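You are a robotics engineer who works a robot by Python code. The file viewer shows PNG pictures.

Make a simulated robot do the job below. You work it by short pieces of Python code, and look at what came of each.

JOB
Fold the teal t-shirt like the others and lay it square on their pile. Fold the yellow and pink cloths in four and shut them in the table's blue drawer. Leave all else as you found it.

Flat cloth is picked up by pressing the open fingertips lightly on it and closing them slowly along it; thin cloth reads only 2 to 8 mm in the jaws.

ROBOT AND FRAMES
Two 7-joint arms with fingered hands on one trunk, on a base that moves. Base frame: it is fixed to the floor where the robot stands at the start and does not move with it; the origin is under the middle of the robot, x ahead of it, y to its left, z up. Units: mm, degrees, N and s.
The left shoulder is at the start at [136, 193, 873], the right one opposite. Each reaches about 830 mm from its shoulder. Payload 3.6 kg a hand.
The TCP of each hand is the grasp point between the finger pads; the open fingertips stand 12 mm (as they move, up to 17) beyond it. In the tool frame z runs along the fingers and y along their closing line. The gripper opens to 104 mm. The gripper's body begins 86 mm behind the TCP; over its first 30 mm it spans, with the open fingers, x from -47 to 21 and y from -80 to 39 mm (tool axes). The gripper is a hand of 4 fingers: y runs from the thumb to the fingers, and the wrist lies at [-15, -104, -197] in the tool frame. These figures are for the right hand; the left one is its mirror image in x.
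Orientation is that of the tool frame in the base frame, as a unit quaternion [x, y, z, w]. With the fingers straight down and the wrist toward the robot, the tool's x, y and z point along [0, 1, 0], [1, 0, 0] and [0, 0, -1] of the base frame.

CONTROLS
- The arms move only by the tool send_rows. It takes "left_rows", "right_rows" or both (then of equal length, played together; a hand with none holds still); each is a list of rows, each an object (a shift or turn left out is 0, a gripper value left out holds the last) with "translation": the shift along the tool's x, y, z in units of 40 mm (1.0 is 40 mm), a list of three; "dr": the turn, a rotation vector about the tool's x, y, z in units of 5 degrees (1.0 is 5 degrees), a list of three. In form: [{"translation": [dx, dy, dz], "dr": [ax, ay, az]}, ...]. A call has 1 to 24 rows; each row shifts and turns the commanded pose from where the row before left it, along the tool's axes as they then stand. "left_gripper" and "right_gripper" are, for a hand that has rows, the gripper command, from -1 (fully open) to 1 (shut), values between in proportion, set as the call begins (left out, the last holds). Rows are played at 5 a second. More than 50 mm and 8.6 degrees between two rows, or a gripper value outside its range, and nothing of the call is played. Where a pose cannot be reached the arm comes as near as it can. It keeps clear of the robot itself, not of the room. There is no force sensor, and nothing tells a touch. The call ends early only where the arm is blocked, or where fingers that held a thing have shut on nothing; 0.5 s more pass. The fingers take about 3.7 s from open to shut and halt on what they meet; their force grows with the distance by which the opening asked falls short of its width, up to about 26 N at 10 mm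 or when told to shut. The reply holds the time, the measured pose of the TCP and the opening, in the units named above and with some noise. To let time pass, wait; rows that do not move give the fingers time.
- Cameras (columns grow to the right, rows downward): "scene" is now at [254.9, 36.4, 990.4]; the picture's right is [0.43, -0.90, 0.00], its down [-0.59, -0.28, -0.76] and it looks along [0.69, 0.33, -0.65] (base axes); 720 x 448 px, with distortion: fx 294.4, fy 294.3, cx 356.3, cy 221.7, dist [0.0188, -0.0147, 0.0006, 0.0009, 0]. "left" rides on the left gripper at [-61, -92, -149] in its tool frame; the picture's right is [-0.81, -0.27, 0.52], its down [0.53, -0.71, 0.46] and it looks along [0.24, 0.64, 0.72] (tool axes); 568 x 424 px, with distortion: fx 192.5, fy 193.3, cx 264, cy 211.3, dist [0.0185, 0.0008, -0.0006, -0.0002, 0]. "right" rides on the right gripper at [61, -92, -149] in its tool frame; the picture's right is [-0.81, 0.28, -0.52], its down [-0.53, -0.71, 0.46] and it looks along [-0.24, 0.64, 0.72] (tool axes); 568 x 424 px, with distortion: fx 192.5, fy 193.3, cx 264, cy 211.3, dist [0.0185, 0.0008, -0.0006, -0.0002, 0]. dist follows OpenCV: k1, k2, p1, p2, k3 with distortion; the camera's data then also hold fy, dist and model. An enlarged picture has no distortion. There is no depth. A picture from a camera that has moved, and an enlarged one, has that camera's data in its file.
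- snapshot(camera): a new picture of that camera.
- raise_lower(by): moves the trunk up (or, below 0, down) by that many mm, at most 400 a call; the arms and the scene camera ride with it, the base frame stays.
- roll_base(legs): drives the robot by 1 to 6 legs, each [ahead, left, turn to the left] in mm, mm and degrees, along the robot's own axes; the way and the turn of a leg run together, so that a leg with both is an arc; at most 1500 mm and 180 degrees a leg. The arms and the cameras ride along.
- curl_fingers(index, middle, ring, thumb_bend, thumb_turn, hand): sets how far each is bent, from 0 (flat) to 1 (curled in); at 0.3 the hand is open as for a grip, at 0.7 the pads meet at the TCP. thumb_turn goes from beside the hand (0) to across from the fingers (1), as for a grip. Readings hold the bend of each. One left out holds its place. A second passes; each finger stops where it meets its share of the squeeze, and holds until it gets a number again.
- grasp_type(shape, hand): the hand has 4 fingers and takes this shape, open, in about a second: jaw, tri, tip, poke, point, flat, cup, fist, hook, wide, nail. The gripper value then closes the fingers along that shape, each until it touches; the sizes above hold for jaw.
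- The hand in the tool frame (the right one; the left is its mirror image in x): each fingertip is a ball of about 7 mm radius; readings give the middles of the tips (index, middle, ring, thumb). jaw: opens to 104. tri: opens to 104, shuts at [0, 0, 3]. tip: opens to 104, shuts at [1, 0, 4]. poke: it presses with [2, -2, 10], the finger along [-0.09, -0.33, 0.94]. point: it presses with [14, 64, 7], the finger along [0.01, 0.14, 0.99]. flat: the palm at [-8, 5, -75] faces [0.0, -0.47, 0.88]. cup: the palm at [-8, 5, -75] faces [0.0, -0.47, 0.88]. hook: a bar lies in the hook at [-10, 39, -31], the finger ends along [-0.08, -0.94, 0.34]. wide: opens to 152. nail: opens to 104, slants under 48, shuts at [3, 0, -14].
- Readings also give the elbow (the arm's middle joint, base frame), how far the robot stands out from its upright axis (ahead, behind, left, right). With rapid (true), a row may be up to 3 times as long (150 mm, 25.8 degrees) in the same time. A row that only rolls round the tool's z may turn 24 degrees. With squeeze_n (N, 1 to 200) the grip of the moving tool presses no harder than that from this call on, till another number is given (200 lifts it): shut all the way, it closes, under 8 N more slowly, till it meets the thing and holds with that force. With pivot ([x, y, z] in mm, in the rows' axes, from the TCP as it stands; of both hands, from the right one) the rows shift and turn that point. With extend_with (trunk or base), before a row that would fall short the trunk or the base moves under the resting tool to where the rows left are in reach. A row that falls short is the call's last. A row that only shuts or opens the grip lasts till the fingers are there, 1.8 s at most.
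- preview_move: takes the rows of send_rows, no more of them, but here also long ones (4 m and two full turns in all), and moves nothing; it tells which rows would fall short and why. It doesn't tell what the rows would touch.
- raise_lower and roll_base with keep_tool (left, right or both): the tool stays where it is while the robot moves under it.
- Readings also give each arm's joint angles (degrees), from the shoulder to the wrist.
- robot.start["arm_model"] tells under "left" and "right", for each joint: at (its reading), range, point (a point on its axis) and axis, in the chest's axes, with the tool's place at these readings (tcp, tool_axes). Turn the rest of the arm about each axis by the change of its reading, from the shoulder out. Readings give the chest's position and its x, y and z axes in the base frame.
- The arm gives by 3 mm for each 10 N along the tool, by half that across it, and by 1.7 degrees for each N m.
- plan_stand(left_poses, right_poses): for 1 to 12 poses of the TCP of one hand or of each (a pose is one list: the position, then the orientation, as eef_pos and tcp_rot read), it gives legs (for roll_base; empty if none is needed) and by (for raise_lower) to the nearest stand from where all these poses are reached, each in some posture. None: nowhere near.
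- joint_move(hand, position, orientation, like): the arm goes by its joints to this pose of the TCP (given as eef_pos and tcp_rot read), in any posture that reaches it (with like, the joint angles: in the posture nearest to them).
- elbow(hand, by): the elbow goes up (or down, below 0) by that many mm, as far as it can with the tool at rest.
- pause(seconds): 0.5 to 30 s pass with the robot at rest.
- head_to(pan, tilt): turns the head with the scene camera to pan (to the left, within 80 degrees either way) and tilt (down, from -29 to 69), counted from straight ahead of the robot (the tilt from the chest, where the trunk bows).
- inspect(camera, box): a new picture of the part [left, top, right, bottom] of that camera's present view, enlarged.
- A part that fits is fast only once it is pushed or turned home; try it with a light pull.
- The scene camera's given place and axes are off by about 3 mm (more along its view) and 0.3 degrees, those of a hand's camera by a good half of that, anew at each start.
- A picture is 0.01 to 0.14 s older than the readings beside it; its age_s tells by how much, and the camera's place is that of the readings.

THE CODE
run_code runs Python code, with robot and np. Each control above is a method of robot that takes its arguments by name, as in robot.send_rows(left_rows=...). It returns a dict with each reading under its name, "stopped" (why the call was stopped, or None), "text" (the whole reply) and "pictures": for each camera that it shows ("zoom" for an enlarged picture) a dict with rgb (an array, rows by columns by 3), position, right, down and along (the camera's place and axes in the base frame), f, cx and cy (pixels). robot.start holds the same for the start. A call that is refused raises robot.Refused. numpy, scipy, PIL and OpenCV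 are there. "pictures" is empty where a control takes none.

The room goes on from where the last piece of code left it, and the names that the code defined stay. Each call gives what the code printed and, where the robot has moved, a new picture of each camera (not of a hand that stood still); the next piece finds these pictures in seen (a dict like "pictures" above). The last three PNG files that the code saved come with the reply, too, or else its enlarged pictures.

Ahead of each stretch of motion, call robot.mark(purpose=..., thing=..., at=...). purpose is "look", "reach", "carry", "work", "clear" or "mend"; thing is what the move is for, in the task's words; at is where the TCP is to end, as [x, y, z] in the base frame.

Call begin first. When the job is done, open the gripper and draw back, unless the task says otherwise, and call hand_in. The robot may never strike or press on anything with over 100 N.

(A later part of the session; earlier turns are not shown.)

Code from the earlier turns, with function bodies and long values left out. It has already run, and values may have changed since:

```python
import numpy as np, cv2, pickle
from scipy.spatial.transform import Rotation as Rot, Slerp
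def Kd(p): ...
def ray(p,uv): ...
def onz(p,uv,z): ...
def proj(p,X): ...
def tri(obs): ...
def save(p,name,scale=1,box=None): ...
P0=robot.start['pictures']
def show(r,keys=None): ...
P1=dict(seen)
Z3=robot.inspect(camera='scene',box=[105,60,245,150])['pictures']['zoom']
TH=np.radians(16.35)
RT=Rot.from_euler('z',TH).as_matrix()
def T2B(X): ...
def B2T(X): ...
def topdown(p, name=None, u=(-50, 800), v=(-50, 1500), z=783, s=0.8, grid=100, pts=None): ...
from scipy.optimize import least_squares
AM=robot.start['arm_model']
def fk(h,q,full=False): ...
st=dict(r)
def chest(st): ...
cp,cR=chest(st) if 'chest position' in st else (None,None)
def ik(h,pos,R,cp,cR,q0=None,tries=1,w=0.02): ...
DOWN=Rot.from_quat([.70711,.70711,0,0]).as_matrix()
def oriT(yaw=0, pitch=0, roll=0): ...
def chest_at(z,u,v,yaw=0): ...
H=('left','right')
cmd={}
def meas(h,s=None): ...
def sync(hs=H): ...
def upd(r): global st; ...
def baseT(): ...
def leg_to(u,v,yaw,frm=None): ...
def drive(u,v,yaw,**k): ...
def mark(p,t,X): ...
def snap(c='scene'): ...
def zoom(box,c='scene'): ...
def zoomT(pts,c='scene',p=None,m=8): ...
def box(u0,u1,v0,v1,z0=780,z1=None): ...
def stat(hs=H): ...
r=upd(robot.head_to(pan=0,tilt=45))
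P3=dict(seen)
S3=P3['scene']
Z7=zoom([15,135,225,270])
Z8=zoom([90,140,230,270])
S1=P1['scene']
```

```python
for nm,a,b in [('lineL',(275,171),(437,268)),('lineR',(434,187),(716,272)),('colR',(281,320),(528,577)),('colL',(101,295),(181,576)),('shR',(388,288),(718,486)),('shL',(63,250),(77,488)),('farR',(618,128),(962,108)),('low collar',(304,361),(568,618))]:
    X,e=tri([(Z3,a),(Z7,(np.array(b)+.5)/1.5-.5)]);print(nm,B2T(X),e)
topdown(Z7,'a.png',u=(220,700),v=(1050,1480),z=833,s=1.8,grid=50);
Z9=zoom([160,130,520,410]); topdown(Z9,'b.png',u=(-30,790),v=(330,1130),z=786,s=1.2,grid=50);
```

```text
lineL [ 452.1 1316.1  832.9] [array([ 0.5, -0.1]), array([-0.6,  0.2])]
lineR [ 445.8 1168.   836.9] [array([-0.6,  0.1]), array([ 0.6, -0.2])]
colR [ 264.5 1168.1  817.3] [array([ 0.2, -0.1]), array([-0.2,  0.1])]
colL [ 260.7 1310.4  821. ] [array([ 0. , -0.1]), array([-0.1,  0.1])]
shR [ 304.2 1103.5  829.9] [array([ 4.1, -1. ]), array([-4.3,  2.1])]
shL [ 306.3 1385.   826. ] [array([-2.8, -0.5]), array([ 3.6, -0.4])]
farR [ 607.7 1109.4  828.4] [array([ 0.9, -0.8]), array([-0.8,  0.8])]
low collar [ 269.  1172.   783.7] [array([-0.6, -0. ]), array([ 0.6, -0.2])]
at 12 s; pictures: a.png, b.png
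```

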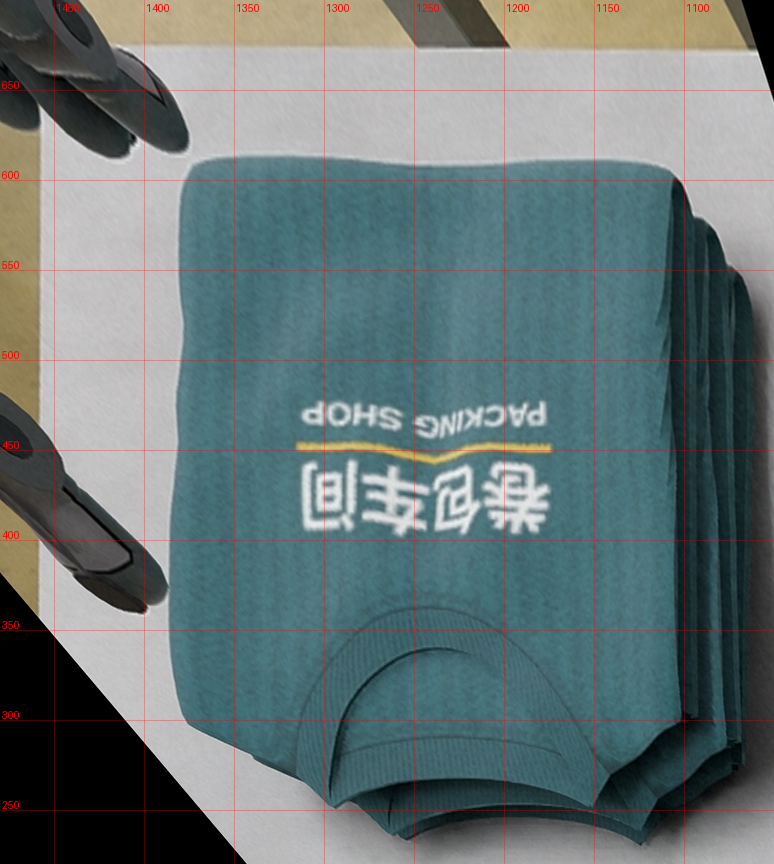

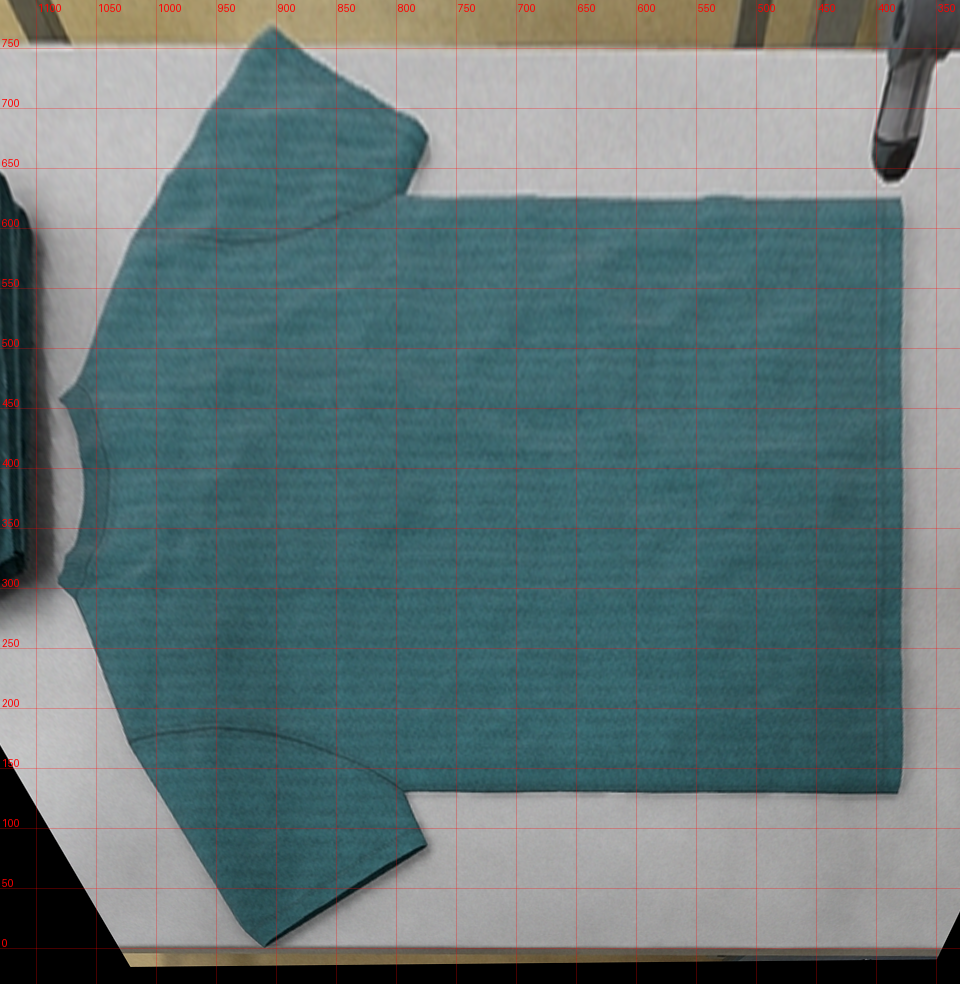

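```python
def gv(op): return float(np.clip(1-2*op/104.,-1,1))
def rows_of(h,poses,start=None):
    p,R_=start or cmd[h];rows=[]
    for q,Q in poses:
        rows.append({'translation':[float(x) for x in R_.T@(np.array(q)-p)/40],'dr':[float(x) for x in np.degrees(Rot.from_matrix(R_.T@Q).as_rotvec())/5]})
        p,R_=np.array(q,float),Q
    return rows
def play(paths,grip=None,**k):
    # paths: {hand:[(pos,R),...]} in table frame, one pose a row
    n=max(len(v) for v in paths.values()); r=None
    paths={h:list(v)+[v[-1]]*(n-len(v)) for h,v in paths.items()}
    nch=int(np.ceil(n/24)); cuts=np.linspace(0,n,nch+1).round().astype(int)
    for a,b in zip(cuts[:-1],cuts[1:]):
        kw=dict(k)
        for h,v in paths.items():
            kw[h+'_rows']=rows_of(h,v[a:b])
            if grip and h in grip and a==0: kw[h+'_gripper']=grip[h]
        r=upd(robot.send_rows(**kw))
        for h,v in paths.items(): cmd[h]=(np.array(v[b-1][0],float),v[b-1][1])
        if r.get('stopped'):
            print(r['text'][:600]); sync(list(paths)); break
    return r
from scipy.interpolate import PchipInterpolator
def spline(wps,step=35,astep=7,ease=True,n=None):
    # wps: {hand:[(pos,R),...]} same count for each hand, starting from cmd
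    W={h:[cmd[h]]+[(np.array(p,float),R_) for p,R_ in v] for h,v in wps.items()}
    m=len(next(iter(W.values())))
    seg=[max(max(np.linalg.norm(v[i+1][0]-v[i][0])/step,np.degrees(Rot.from_matrix(v[i][1].T@v[i+1][1]).magnitude())/astep,1e-3) for v in W.values()) for i in range(m-1)]
    t=np.r_[0,np.cumsum(seg)]
    N=n or max(1,int(np.ceil(t[-1]+(1.5 if ease and t[-1]>2 else 0))))
    while True:
        w=np.ones(N)
        if ease and N>=4: w[0]=.55;w[-1]=.4;w[-2]=.8
        ts=np.minimum(np.cumsum(w)/w.sum()*t[-1],t[-1])
        out={};ok=True
        for h,v in W.items():
            P=np.array([x[0] for x in v]); f=PchipInterpolator(t,P) ; sl=Slerp(t,Rot.from_matrix([x[1] for x in v]))
            out[h]=list(zip(f(ts),sl(ts).as_matrix()))
            for rw in rows_of(h,out[h]):
                if np.linalg.norm(rw['translation'])*40>49 or np.linalg.norm(rw['dr'])*5>8.4: ok=False
        if ok: return out
        N+=1
def move(wps,grip=None,step=35,astep=7,n=None,**k): return play(spline(wps,step,astep,n=n),grip,**k)
def chestT():
    return B2T(st['chest position']),RT.T@np.array(st['chest axes']).T
def check(h,poses,ch=None,q0=None,pr=True):
    c,cr=ch or chestT(); q=np.array(q0 if q0 is not None else st[h+'_joint angles']);es=[];Q=[]
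    for p,R_ in poses:
        e,q=ik(h,p,R_,c,cr,q); es.append(e);Q.append(q)
    if pr: print(h,'err',np.round(es).astype(int),'q end',np.round(q).astype(int))
    return np.array(es),np.array(Q)
def prev(paths):
    kw={h+'_rows':rows_of(h,v) for h,v in paths.items()}
    print(robot.preview_move(**kw)['text'])
for z,ub in ((1187,-299),(1147,-299),(1107,-299)):
    ch=chest_at(z,ub,661)
    print(z)
    check('left',[([100,950,950],oriT()),([20,908,830],oriT()),([20,908,792],oriT()),([130,908,900],oriT()),([238,908,940],oriT()),([350,908,890],oriT(0,-10)),([440,908,815],oriT(0,0)),([440,908,815],oriT(0,-15))],ch)
    check('right',[([200,480,950],oriT()),([145,415,792],oriT()),([238,415,860],oriT(0,-10)),([330,415,812],oriT(0,-30))],ch)
```

```text
1187
left err [ 0 26  1  0  0  0  0 35] q end [100  10 -50  11  51 -54  -1]
right err [0 0 0 0] q end [ 95  19 -53  31  54 -78   7]
1147
left err [ 7 57 37  0  0  0  0 17] q end [106  10 -43  11  45 -60  -2]
right err [0 0 0 0] q end [ 96  26 -54  48  56 -86  14]
1107
left err [12 82 67  7  0  0  0  2] q end [112   9 -28  11  30 -67  -4]
right err [0 0 0 0] q end [100  30 -53  58  58 -93  19]
at 12 s; pictures: none, as the robot has not moved
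```

```python
for yaw in (-15,-30,-45):
    check('left',[([100,950,950],oriT(yaw)),([20,910,830],oriT(yaw)),([20,910,792],oriT(yaw)),([35,910,792],oriT(yaw)),([60,910,830],oriT(yaw)),([130,908,900],oriT(yaw*.7)),([238,908,940],oriT(yaw*.3)),([350,908,890],oriT(0,-5)),([440,908,815],oriT(0,-5))])
```

```text
left err [ 0 12  0  0  0  0  0  0  6] q end [ 98  10 -46  11  49 -46  -3]
left err [0 0 0 0 0 0 0 0 6] q end [ 99  11 -52  11  54 -46  -3]
left err [0 0 0 0 0 0 0 0 6] q end [ 99  11 -50  11  53 -46  -3]
at 12 s; pictures: none, as the robot has not moved
```

```python
sync()
RL=oriT(-30);RR=oriT(0)
mark('reach','teal t-shirt',[22,906,815])
r=move({'left':[([80,960,930],oriT(-22)),([22,906,815],RL)],'right':[([170,440,920],RR),([136,414,815],RR)]},grip={'left':gv(44),'right':gv(44)},step=40)
stat(); print(st['left_fingertips'],st['right_fingertips'],st['left_bend'])
```

```text
left pos [ 21.1 904.9 814.6] err [-0.9 -1.1 -0.4] ang 0.3 open 43.7 tipz [804.  803.5 807.7 804.7] q [ 41  91 -58 139  22 -32  50]
right pos [135.7 414.  815.2] err [-0.3  0.   0.2] ang 0.1 open 43.9 tipz [804.6 804.6 807.7 805.2] q [ 52  69 -52 128  26 -63  64]
t 14.8 chest [-248.5  658.1 1186.6]
[[-6.0, 29.3, 3.7], [10.7, 28.3, 4.1], [27.3, 29.8, -0.1], [0.6, -30.3, 2.9]] [[6.1, 28.7, 3.6], [-11.2, 28.6, 3.6], [-27.4, 30.5, 0.5], [-0.3, -29.8, 3.0]] [0.53, 0.53, 0.53, 0.54, 1.0]
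at 15 s; pictures: scene, right, left
```

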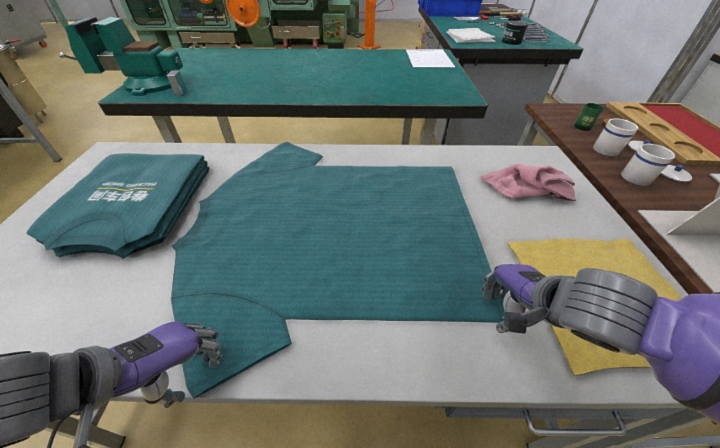

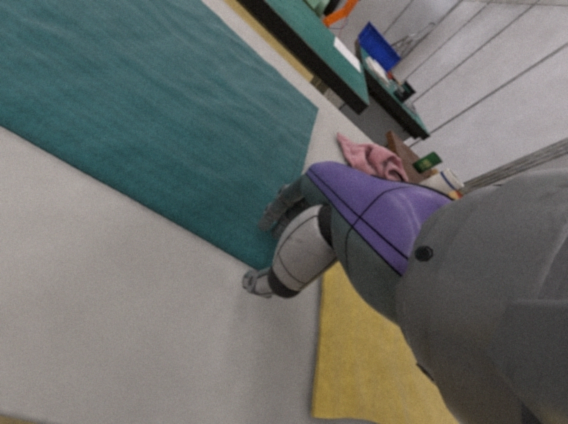

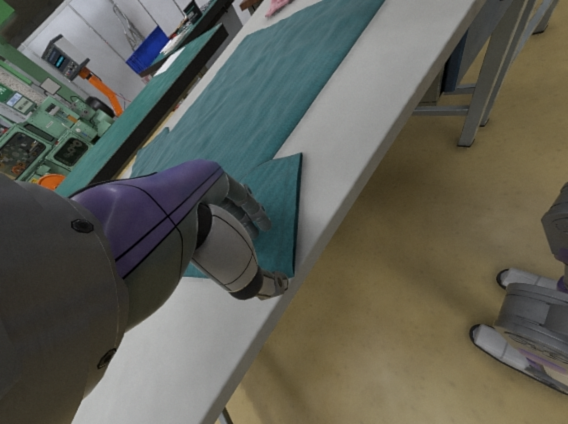

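```python
P4=dict(seen)
ZL=zoom([220,130,340,320],'left'); ZR=zoom([200,170,340,320],'right')
for obs in ([(P4['scene'],(194,397)),(P4['left'],(293.5,277.5))],[(P4['scene'],(291,344)),(P4['left'],(301,153))],[(P4['scene'],(574,375)),(P4['right'],(312.5,416))],[(P4['scene'],(453,167.5)),(P4['right'],(317,108))]):
    X,e=tri(obs);print(B2T(X),e)
print(B2T(onz(P4['right'],[(0,126),(100,179),(200,235),(245,262)],781)))
```

```text
[  3.9 914.4 775.1] [array([0.3, 1. ]), array([-1.5, -0.2])]
[ 86.  775.1 783.6] [array([-0.1, -0.1]), array([0.2, 0. ])]
[ 39.4 311.8 789.1] [array([ 0.3, -0.2]), array([-0.7,  0.2])]
[611.3 379.5 790. ] [array([-0.4,  0.2]), array([0.5, 0.1])]
[[132.8 634.5 781. ]
 [134.4 564.  781. ]
 [134.3 467.2 781. ]
 [132.8 412.5 781. ]]
at 15 s; pictures: 024_zoom.png, 025_zoom.png
```

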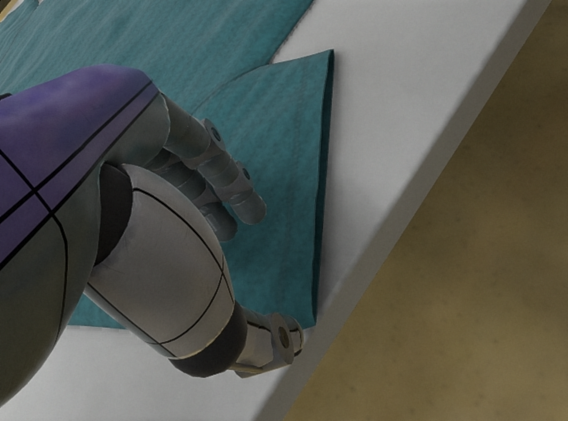

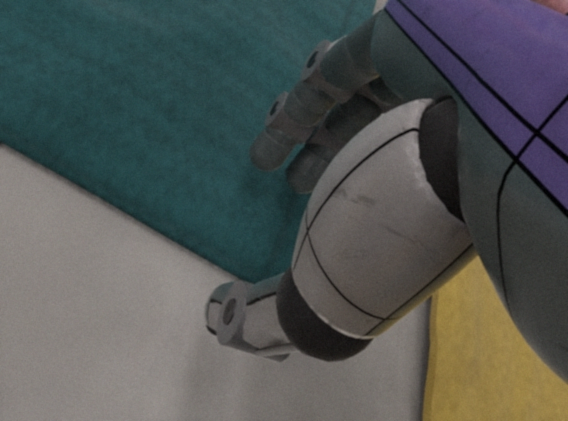

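```python
def tips(h): return np.array(st[h+'_fingertips'])
r=move({'left':[([22,906,793],RL)],'right':[([138,414,793],RR)]},step=8)
stat(); print(tips('left').ravel(),tips('right').ravel())
```

```text
left pos [ 21.5 905.8 793.3] err [-0.5 -0.2  0.3] ang 0.3 open 43.7 tipz [782.7 782.3 786.5 783.3] q [ 40  88 -60 136  19 -31  51]
right pos [137.9 414.  793.7] err [-0.1  0.   0.7] ang 0.2 open 43.9 tipz [783.2 783.2 786.3 783.6] q [ 50  67 -53 125  23 -61  64]
t 16.2 chest [-248.6  658.1 1186.6]
[ -6.   29.3   3.7  10.7  28.3   4.1  27.3  29.8  -0.1   0.6 -30.3   2.9] [  6.1  28.7   3.6 -11.2  28.6   3.6 -27.4  30.5   0.5  -0.3 -29.8   3. ]
at 16 s; pictures: scene, right, left
```

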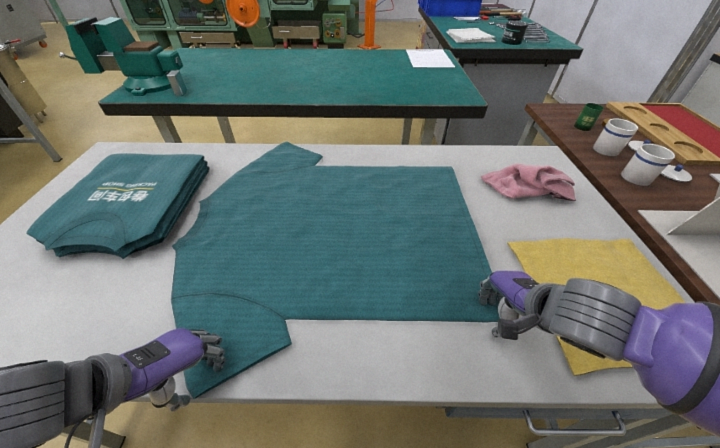

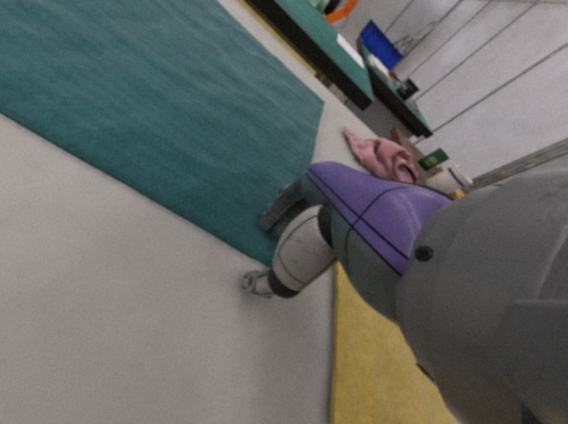

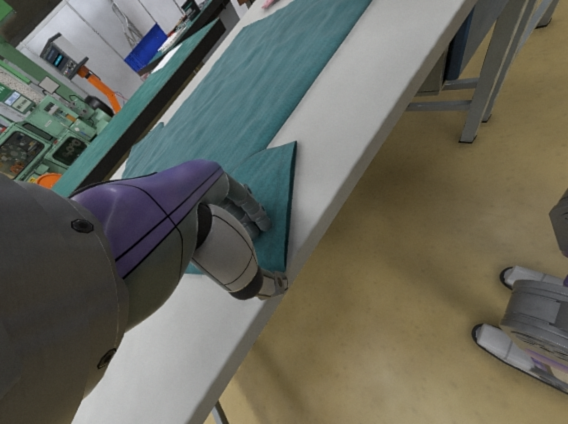

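```python
r=move({'left':[([22,906,790],RL)],'right':[([138,414,790],RR)]},step=8)
stat(); print(tips('left').ravel(),tips('right').ravel())
ZL=zoom([220,170,340,320],'left'); ZR=zoom([200,170,340,320],'right')
```

```text
left pos [ 22.  905.5 792.3] err [-0.  -0.5  2.3] ang 0.4 open 43.7 tipz [781.8 781.4 785.6 782.2] q [ 40  88 -60 136  18 -31  51]
right pos [138.3 414.  792.8] err [ 0.3 -0.   2.8] ang 0.3 open 43.9 tipz [781.6 782.4 785.5 782.6] q [ 50  67 -53 125  22 -61  64]
t 16.6 chest [-249.   658.1 1186.7]
[ -6.   29.3   3.7  10.7  28.3   4.1  27.3  29.8  -0.1   0.6 -30.3   2.9] [  6.   27.5   4.3 -11.2  28.6   3.6 -27.4  30.5   0.5  -0.3 -29.8   3. ]
at 17 s; pictures: scene, 029_zoom.png, 030_zoom.png
```

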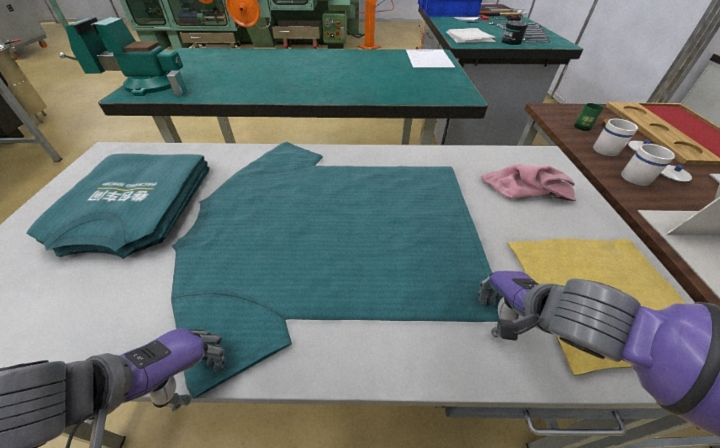

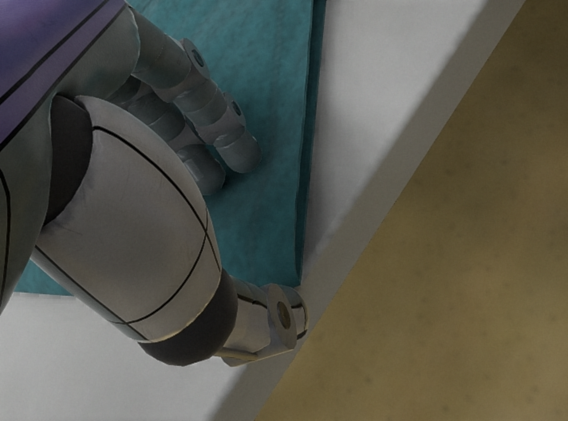

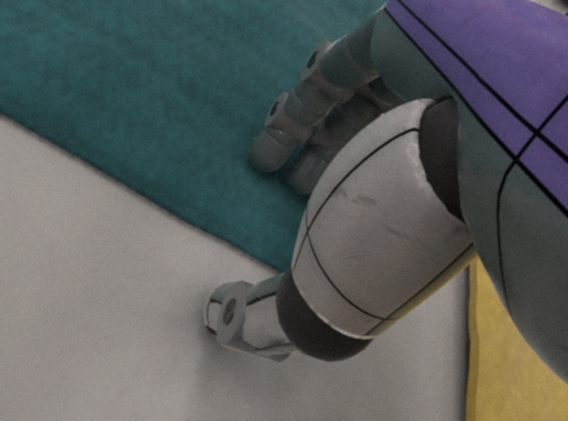

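```python
def sweep(h,shift,n,z=None,R1=None,extra=3):
    p,R_=cmd[h];R1=R_ if R1 is None else R1
    d=R_[:,1].copy();d[2]=0;d/=np.linalg.norm(d)
    sl=Slerp([0,1],Rot.from_matrix([R_,R1]));out=[]
    for i in range(1,n+1):
        q=p+d*shift*i/n
        if z is not None:q[2]=z
        out.append((q,sl(min(1,2*i/n)).as_matrix()))
    return out+[out[-1]]*extra
mark('work','teal t-shirt',[39,896,790])
r=play({'left':sweep('left',19,7,790,oriT(-30,4)),'right':sweep('right',19,7,790,oriT(0,4))},grip={'left':1,'right':1})
stat(); print(tips('left').ravel(),tips('right').ravel())
ZL=zoom([200,150,340,310],'left'); ZR=zoom([200,160,340,310],'right')
```

```text
left pos [ 36.4 896.1 793.9] err [-2.  -0.4  3.9] ang 0.2 open 0.0 tipz [782.7 781.8 785.9 780.6] q [ 40  86 -59 134  14 -29  54]
right pos [157.1 415.2 794.4] err [0.1 1.2 4.4] ang 0.3 open 0.0 tipz [783.  782.2 786.6 781.8] q [ 50  65 -52 123  19 -59  65]
t 19.1 chest [-249.6  658.2 1186.7]
[ -6.    2.7   4.4  10.7   1.1   5.2  27.3  -0.1   0.9   0.3 -11.9   5.5] [  5.5   4.9   4.8 -10.7   2.4   5.3 -27.   -0.5   0.7  -0.9 -12.2   4.8]
at 19 s; pictures: scene, right, left, 033_zoom.png, 034_zoom.png
```

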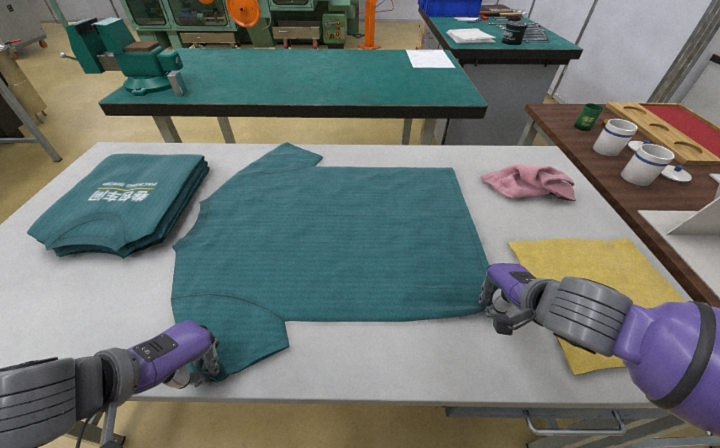

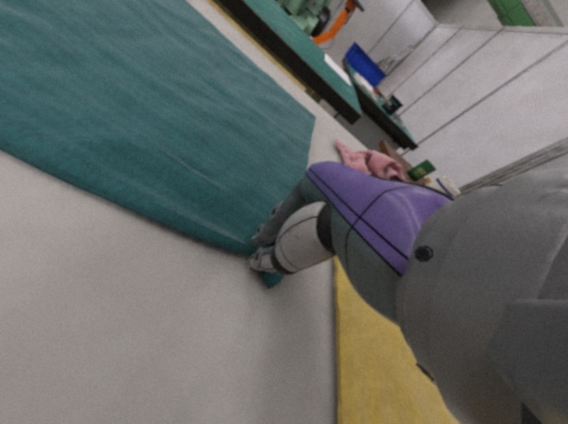

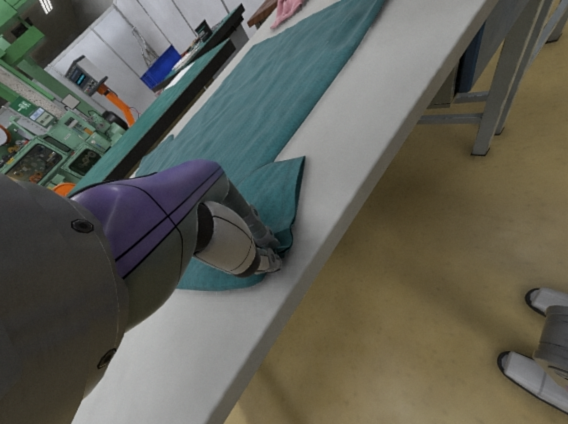

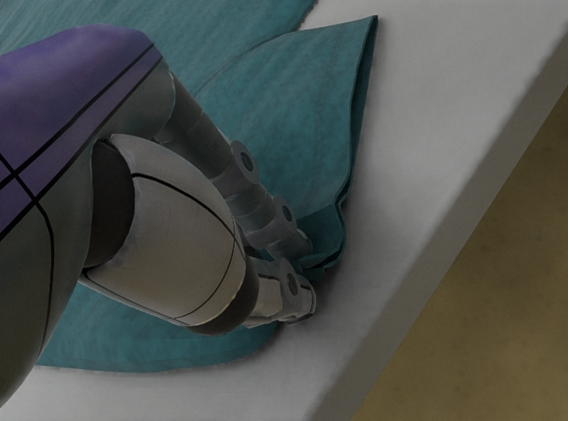

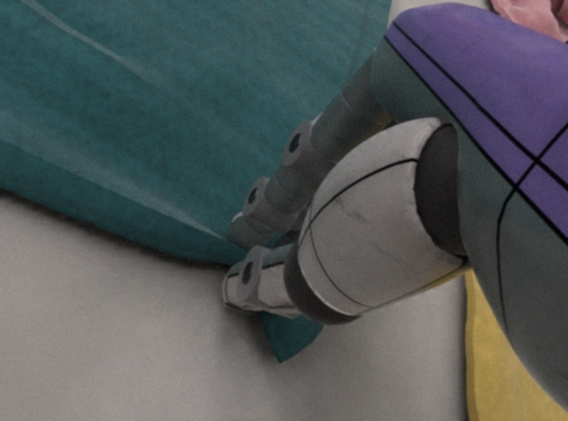

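```python
mark('work','teal t-shirt',[150,905,925])
r=move({'left':[([60,900,845],oriT(-27,3)),([150,905,925],oriT(-15,0))],'right':[([165,414,820],oriT(0,2)),([200,413,853],oriT(0,-5))]},step=22)
stat(); print(tips('left').ravel(),tips('right').ravel())
```

```text
left pos [149.8 904.8 925.2] err [-0.2 -0.2  0.2] ang 0.2 open 0.0 tipz [914.3 915.2 916.6 914.1] q [ 64  74 -42 130  55 -65  38]
right pos [200.1 413.6 853.5] err [0.1 0.6 0.5] ang 0.1 open 0.0 tipz [841.8 842.9 845.9 842.7] q [ 65  60 -49 116  42 -72  49]
t 21.6 chest [-248.4  658.1 1186.5]
[-6.7  3.5  3.9 12.  -1.1  3.  27.  -0.1  1.6 -0.3 -9.3  4.1] [  7.8   4.1   4.4 -13.2   0.7   3.6 -27.   -0.5   0.7   0.5  -7.9   4.5]
at 22 s; pictures: scene, right, left
```

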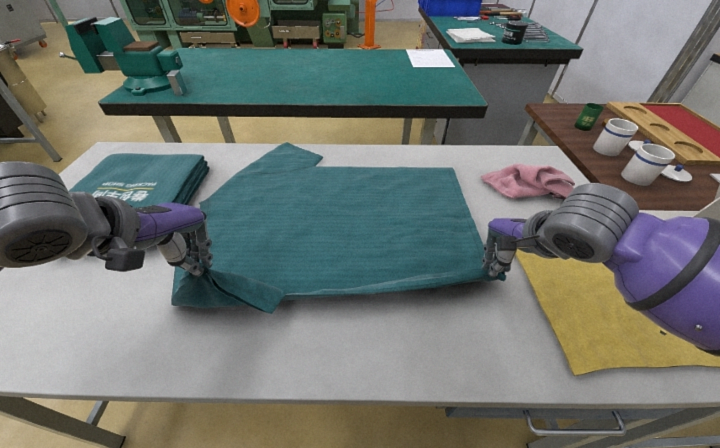

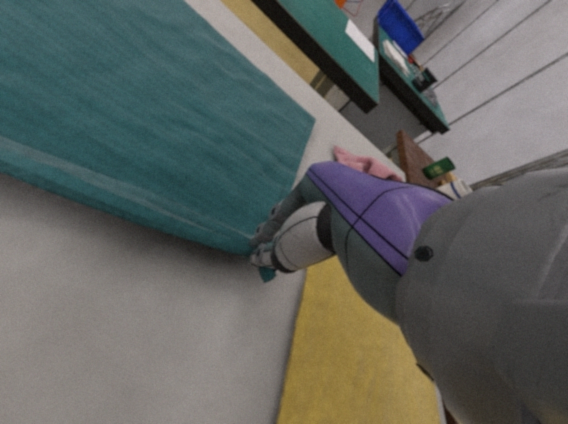

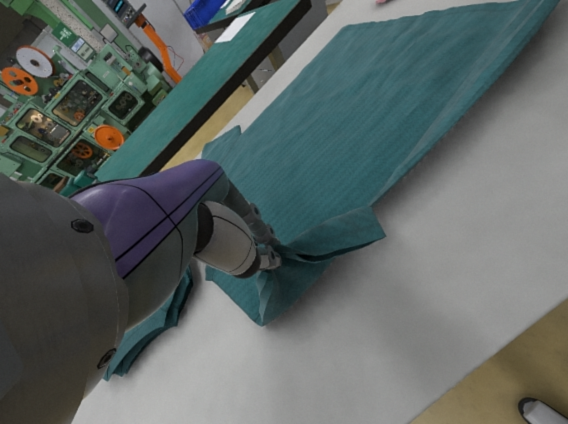

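```python
A=zoom([160,220,340,330]);B=zoom([350,220,530,330]);C=zoom([220,60,560,340],'left')
```

```text
at 22 s; pictures: 038_zoom.png, 039_zoom.png, 040_zoom.png
```

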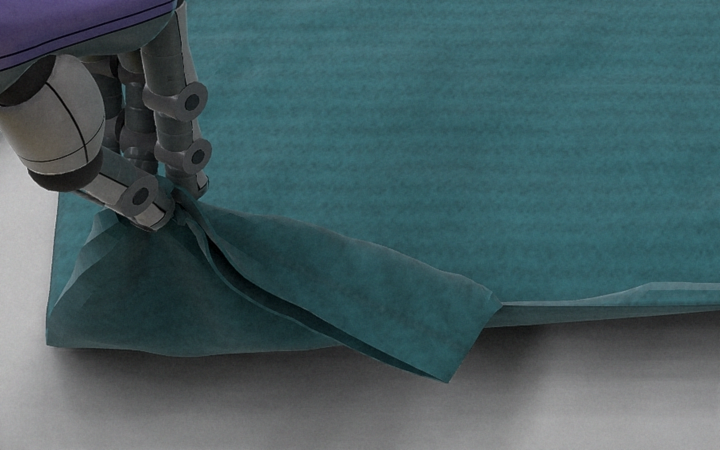

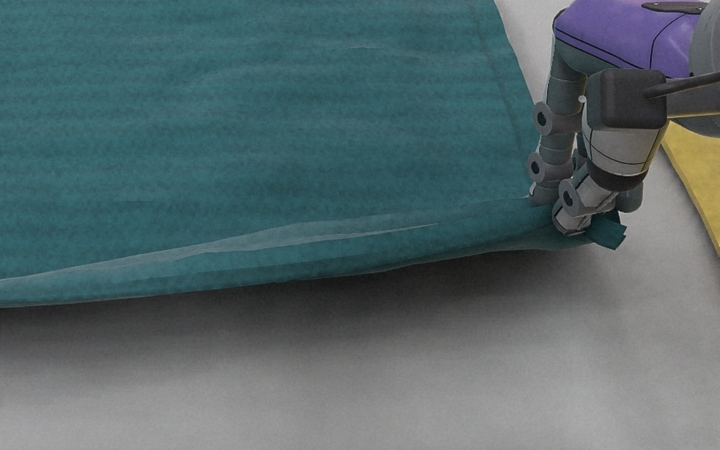

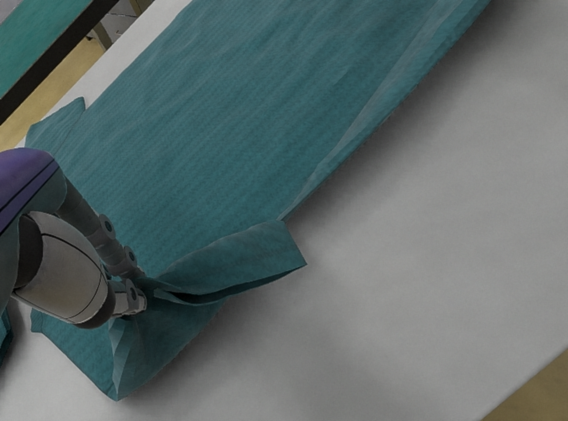

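```python
mark('work','teal t-shirt',[432,905,818])
r=move({'left':[([238,906,950],oriT(-8,-3)),([345,906,895],oriT(0,-5)),([432,905,818],oriT(0,-4))],'right':[([238,412,866],oriT(0,-12)),([290,412,845],oriT(0,-22)),([330,412,808],oriT(0,-30))]},step=25)
stat()
A=zoom([160,130,520,410]); topdown(A,'a.png',u=(100,700),v=(330,1130),z=790,s=1.2,grid=50);
```

```text
left pos [431.2 904.6 817.9] err [-0.8 -0.4 -0.1] ang 0.2 open 0.0 tipz [806.8 808.  809.3 807.5] q [ 94  15 -49  25  48 -50   4]
right pos [330.  412.4 807.5] err [ 0.   0.4 -0.5] ang 0.2 open 0.0 tipz [794.6 797.1 800.2 800.8] q [ 93  21 -55  34  56 -78   9]
t 25.7 chest [-248.8  658.2 1187.6]
at 26 s; pictures: scene, right, left, a.png
```

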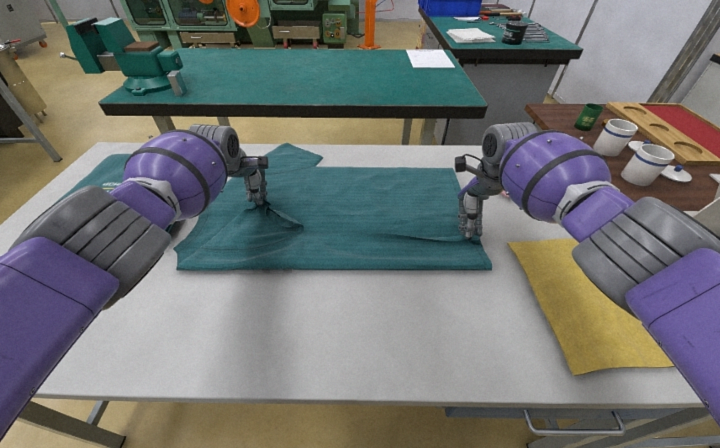

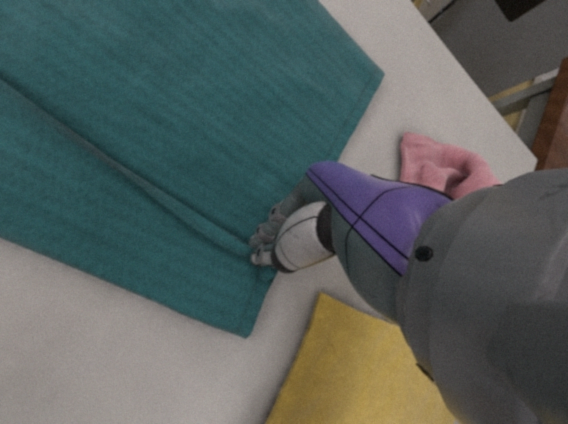

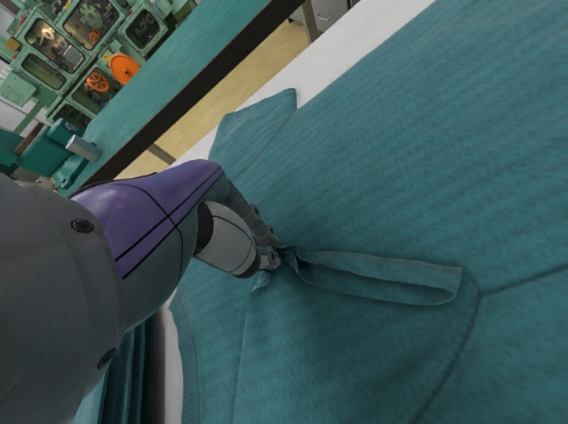

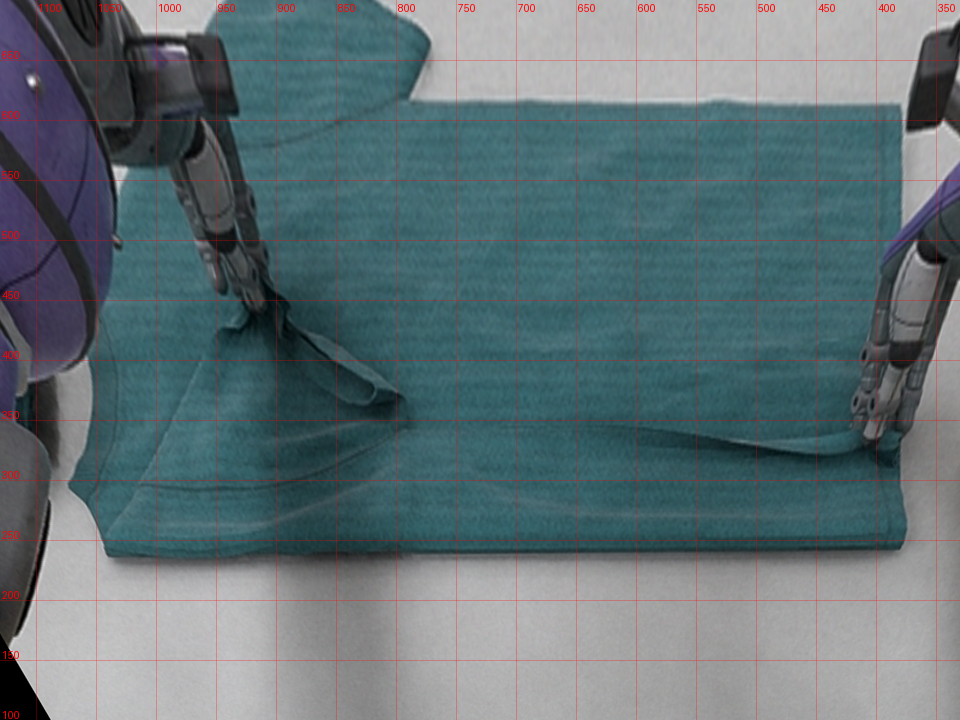

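```python
mark('clear','teal t-shirt',[425,900,890])
pl,Rl=cmd['left'];pr,Rr_=cmd['right']
r=play({'left':[(pl+[0,0,-1],Rl)]*4+[(pl+[0,0,4],Rl)],'right':[(pr+[2,0,0],Rr_),(pr+[4,0,0],Rr_),(pr+[7,0,1],Rr_),(pr+[10,0,2],Rr_),(pr+[14,0,6],Rr_)]},grip={'left':gv(44),'right':gv(44)})
r=move({'left':[([432,902,850],oriT(-8,0)),([425,880,885],oriT(-25,0))],'right':[([355,412,845],oriT(0,-18)),([370,400,885],oriT(0,0))]},step=25)
stat()
A=zoom([160,130,520,410]); topdown(A,'a.png',u=(150,790),v=(330,1130),z=786,s=1.2,grid=50);
for z,ub,vb,yb in ((1187,-55,690,0),(1150,-60,690,0),(1150,-70,700,-8),(1120,-70,700,-5)):
    ch=chest_at(z,ub,vb,yb); print(z,ub,vb,yb)
    check('left',[([690,855,792],oriT(-25,-3)),([705,855,792],oriT(-25,-3)),([720,865,792],oriT(-25,-3)),([735,895,792],oriT(-10,-3)),([518,865,950],oriT(-25,5)),([420,865,890],oriT(-30,10)),([325,865,815],oriT(-35,0)),([325,865,815],oriT(-35,15))],ch)
    check('right',[([622,414,792],oriT(0,-3)),([518,415,860],oriT(0,10)),([425,415,812],oriT(0,30))],ch)
```

```text
left pos [424.4 879.9 884.7] err [-0.6 -0.1 -0.3] ang 0.2 open 44.6 tipz [873.7 873.6 878.6 875.3] q [ 94  23 -45  41  61 -59 -20]
right pos [369.7 400.1 885.3] err [-0.3  0.1  0.3] ang 0.3 open 44.5 tipz [874.6 874.2 879.  875.6] q [ 85  40 -53  76  46 -64  29]
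t 28.9 chest [-248.5  658.1 1186.3]
1187 -55 690 0
left err [23 35 48 52  0  0  0  0] q end [ 35  75 -49 133  12 -29  48]
right err [0 0 0] q end [ 20  60 -28 121 -23 -41  81]
1150 -60 690 0
left err [ 8 20 33 37  0  0  0  0] q end [ 37  80 -44 139  17 -31  49]
right err [0 0 0] q end [ 34  73 -43 128 -22 -48  92]
1150 -70 700 -8
left err [ 0  7 20 24  0  0  0  0] q end [ 41  91 -56 142  -8 -30  78]
right err [0 0 0] q end [ 32  50 -26 121  -3 -41  53]
1120 -70 700 -5
left err [ 0  1 14 17  0  0  9 16] q end [ 41  91 -47 142   8 -27  66]
right err [0 0 0] q end [ 34  64 -29 129  -6 -46  69]
at 29 s; pictures: scene, right, left, a.png
```

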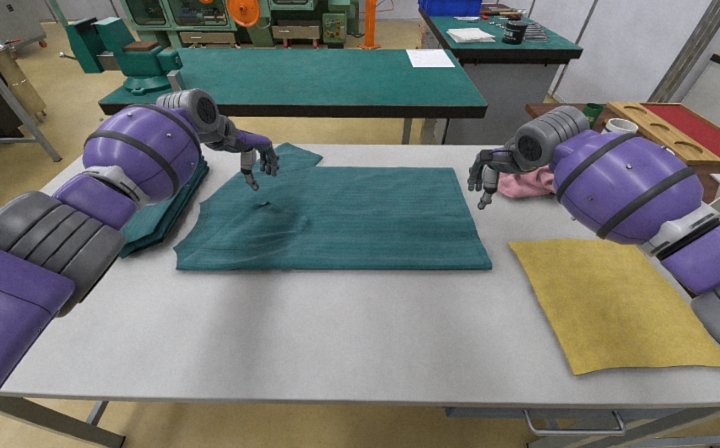

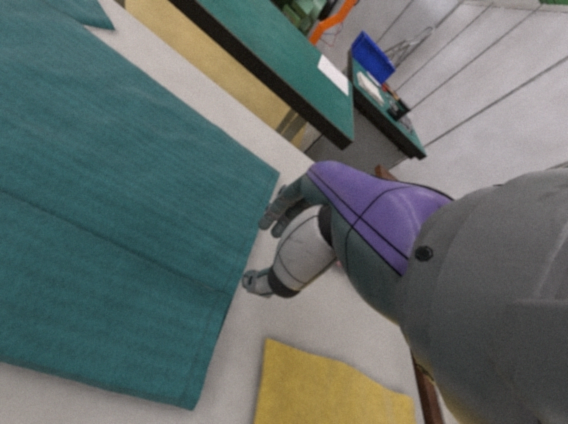

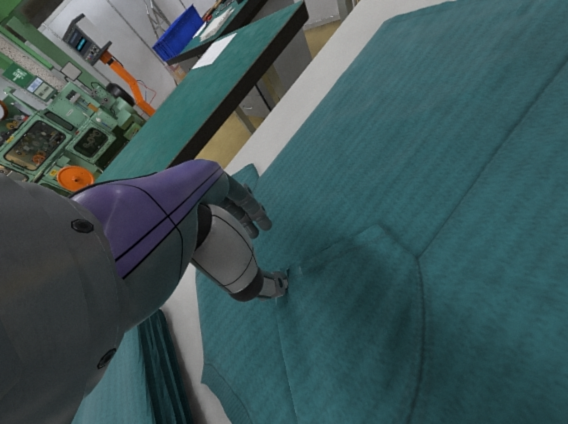

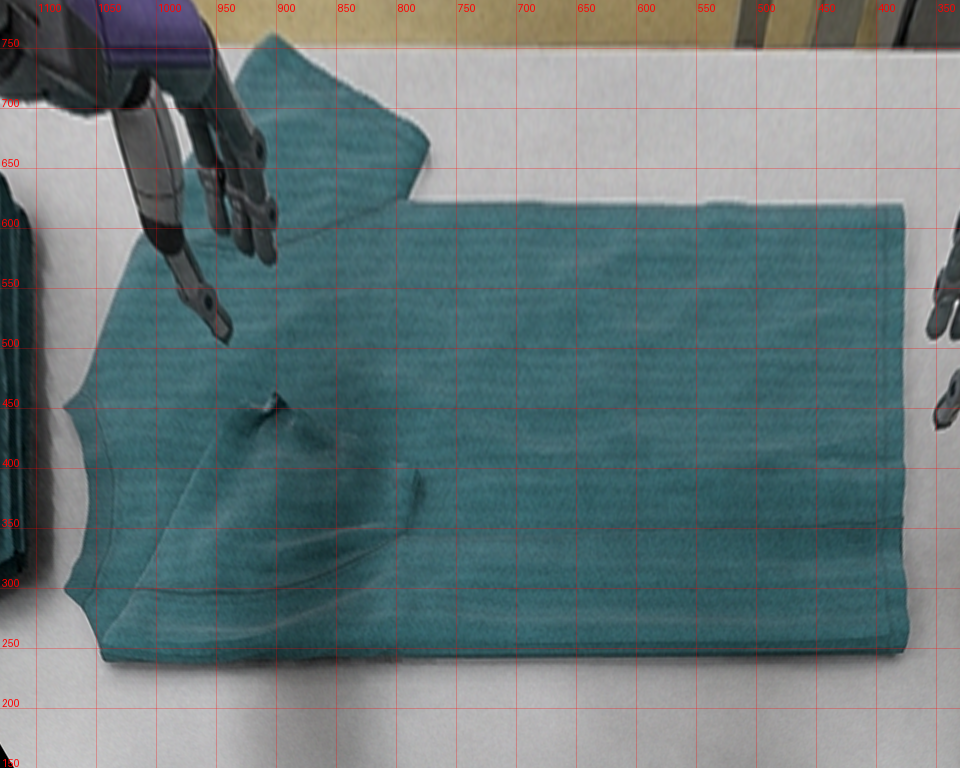

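```python
mark('reach','teal t-shirt',[690,815,830])
t0=st['time']
r=drive(-72,700,-7); print(st['time']-t0)
r=upd(robot.raise_lower(by=-55)); sync(); stat(); print(st['chest axes'],st['stands out'])
```

```text
base [-74.3 698.   -6.6]
2.0
left pos [672.9 823.9 830.5] err [0. 0. 0.] ang 0.0 open 44.6 tipz [819.4 819.2 824.1 821.3] q [ 91  18 -24  47  45 -67 -23]
right pos [557.1 355.5 830.8] err [0. 0. 0.] ang 0.0 open 44.5 tipz [820.  819.6 824.4 821.1] q [ 78  32 -29  79  34 -74  19]
t 32.2 chest [ -12.5  689.4 1132.9]
[[0.843, 0.1389, -0.5197], [-0.1626, 0.9867, 0.0], [0.5128, 0.0845, 0.8543]] [800.0, 270.0, 360.0, 420.0]
at 32 s; pictures: scene, right, left
```

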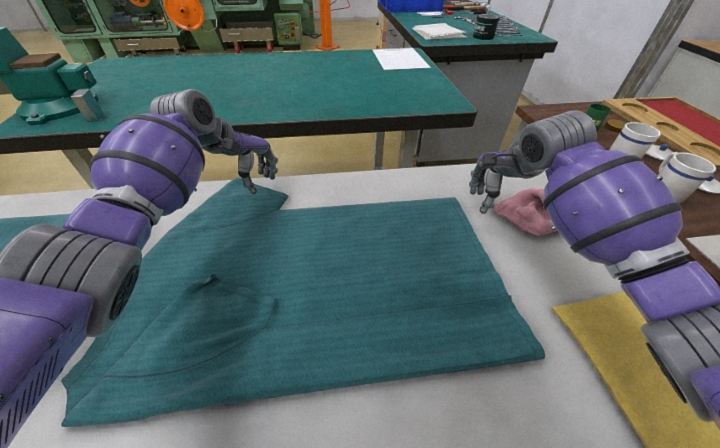

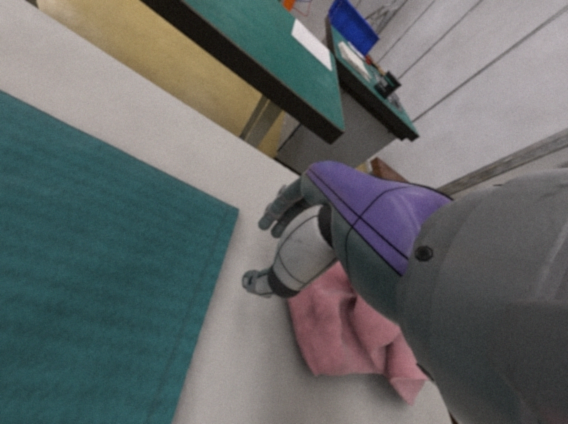

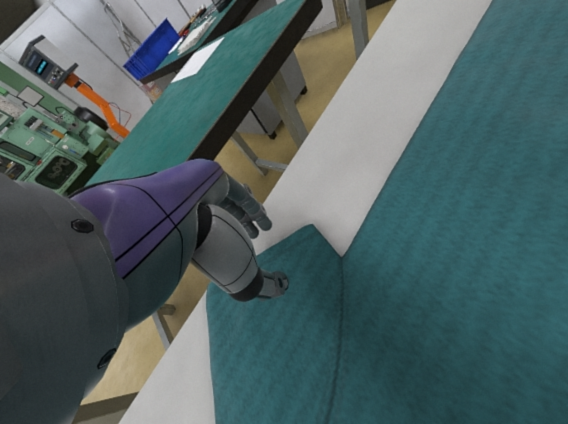

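```python
P5=dict(seen)
print(B2T(onz(P5['left'],[(313,224),(342,256),(258,255),(207,292),(490,3)],785)))
print(B2T(onz(P5['right'],[(238,208),(0,91),(174,423)],783)))
print(B2T(onz(P5['scene'],[(288,195),(280,209),(235,179),(456,198),(544,358),(63,426)],785)))
for g in ([695,845],[700,848],[705,852],[710,858]):
    check('left',[(g+[815],oriT(-25,-3)),(g+[792],oriT(-25,-3)),([518,850,950],oriT(-25,5)),([420,850,890],oriT(-30,10)),([335,850,815],oriT(-35,0)),([335,850,815],oriT(-35,15))])
```

```text
[[669.7 772.1 785. ]
 [625.5 789.9 785. ]
 [712.8 836.6 785. ]
 [751.8 914.1 785. ]
 [622.6 447.1 785. ]]
[[624.7 376.6 783. ]
 [624.6 610.8 783. ]
 [433.6 372.8 783. ]]
[[ 675.6  772.   785. ]
 [ 627.3  788.   785. ]
 [ 756.1  909.   785. ]
 [ 616.3  374.7  785. ]
 [ 246.9  376.2  785. ]
 [ 239.2 1043.5  785. ]]
left err [0 0 0 0 0 2] q end [  8  32  12 142  45 -65  -8]
left err [0 4 0 0 0 2] q end [  9  29  13 142  46 -67 -10]
left err [4 8 0 0 0 2] q end [  8  35  11 142  45 -62  -5]
left err [ 9 12  0  0  0  2] q end [  7  40   9 142  44 -59  -1]
at 32 s; pictures: none, as the robot has not moved
```

```python
RL=oriT(-30,-3);RR=oriT(0,-2)
mark('reach','teal t-shirt',[695,838,791])
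r=move({'left':[([692,837,812],RL),([695,838,791],RL)],'right':[([608,405,815],RR),([615,412,791],RR)]},step=20)
stat()
mark('work','teal t-shirt',[678,848,791])
r=play({'left':sweep('left',-19,7,790.5),'right':sweep('right',-19,7,790.5)},grip={'left':1,'right':1})
stat(); print(tips('left').ravel(),tips('right').ravel())
ZL=zoom([200,150,340,310],'left'); ZR=zoom([200,160,340,310],'right')
```

```text
left pos [691.7 837.1 796.6] err [-3.3 -0.9  5.6] ang 0.3 open 44.6 tipz [784.1 784.  789.  788.8] q [104  11 -24  13  45 -55 -36]
right pos [615.6 411.5 792.5] err [ 0.6 -0.5  1.5] ang 0.4 open 44.3 tipz [780.9 780.4 785.5 783.7] q [ 87  19 -34  54  34 -64   8]
t 34.0 chest [ -13.   689.3 1133. ]
left pos [675.5 846.3 797. ] err [-3.  -1.2  6.5] ang 0.4 open 0.0 tipz [784.8 785.2 790.1 786.3] q [ 92  17 -22  37  42 -64 -27]
right pos [597.1 412.7 793.2] err [1.1 0.7 2.7] ang 0.3 open 0.0 tipz [781.4 781.6 785.3 782.6] q [ 83  22 -34  63  34 -67  10]
t 36.6 chest [ -12.8  689.6 1132.5]
[-7.2  4.   5.  11.4  0.6  4.8 26.9 -0.6  0.   0.2 -9.3  4.2] [  6.2   3.7   4.7 -11.    3.    4.5 -27.1  -1.4   1.   -0.6 -10.8   4. ]
at 37 s; pictures: scene, right, left, 053_zoom.png, 054_zoom.png
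```

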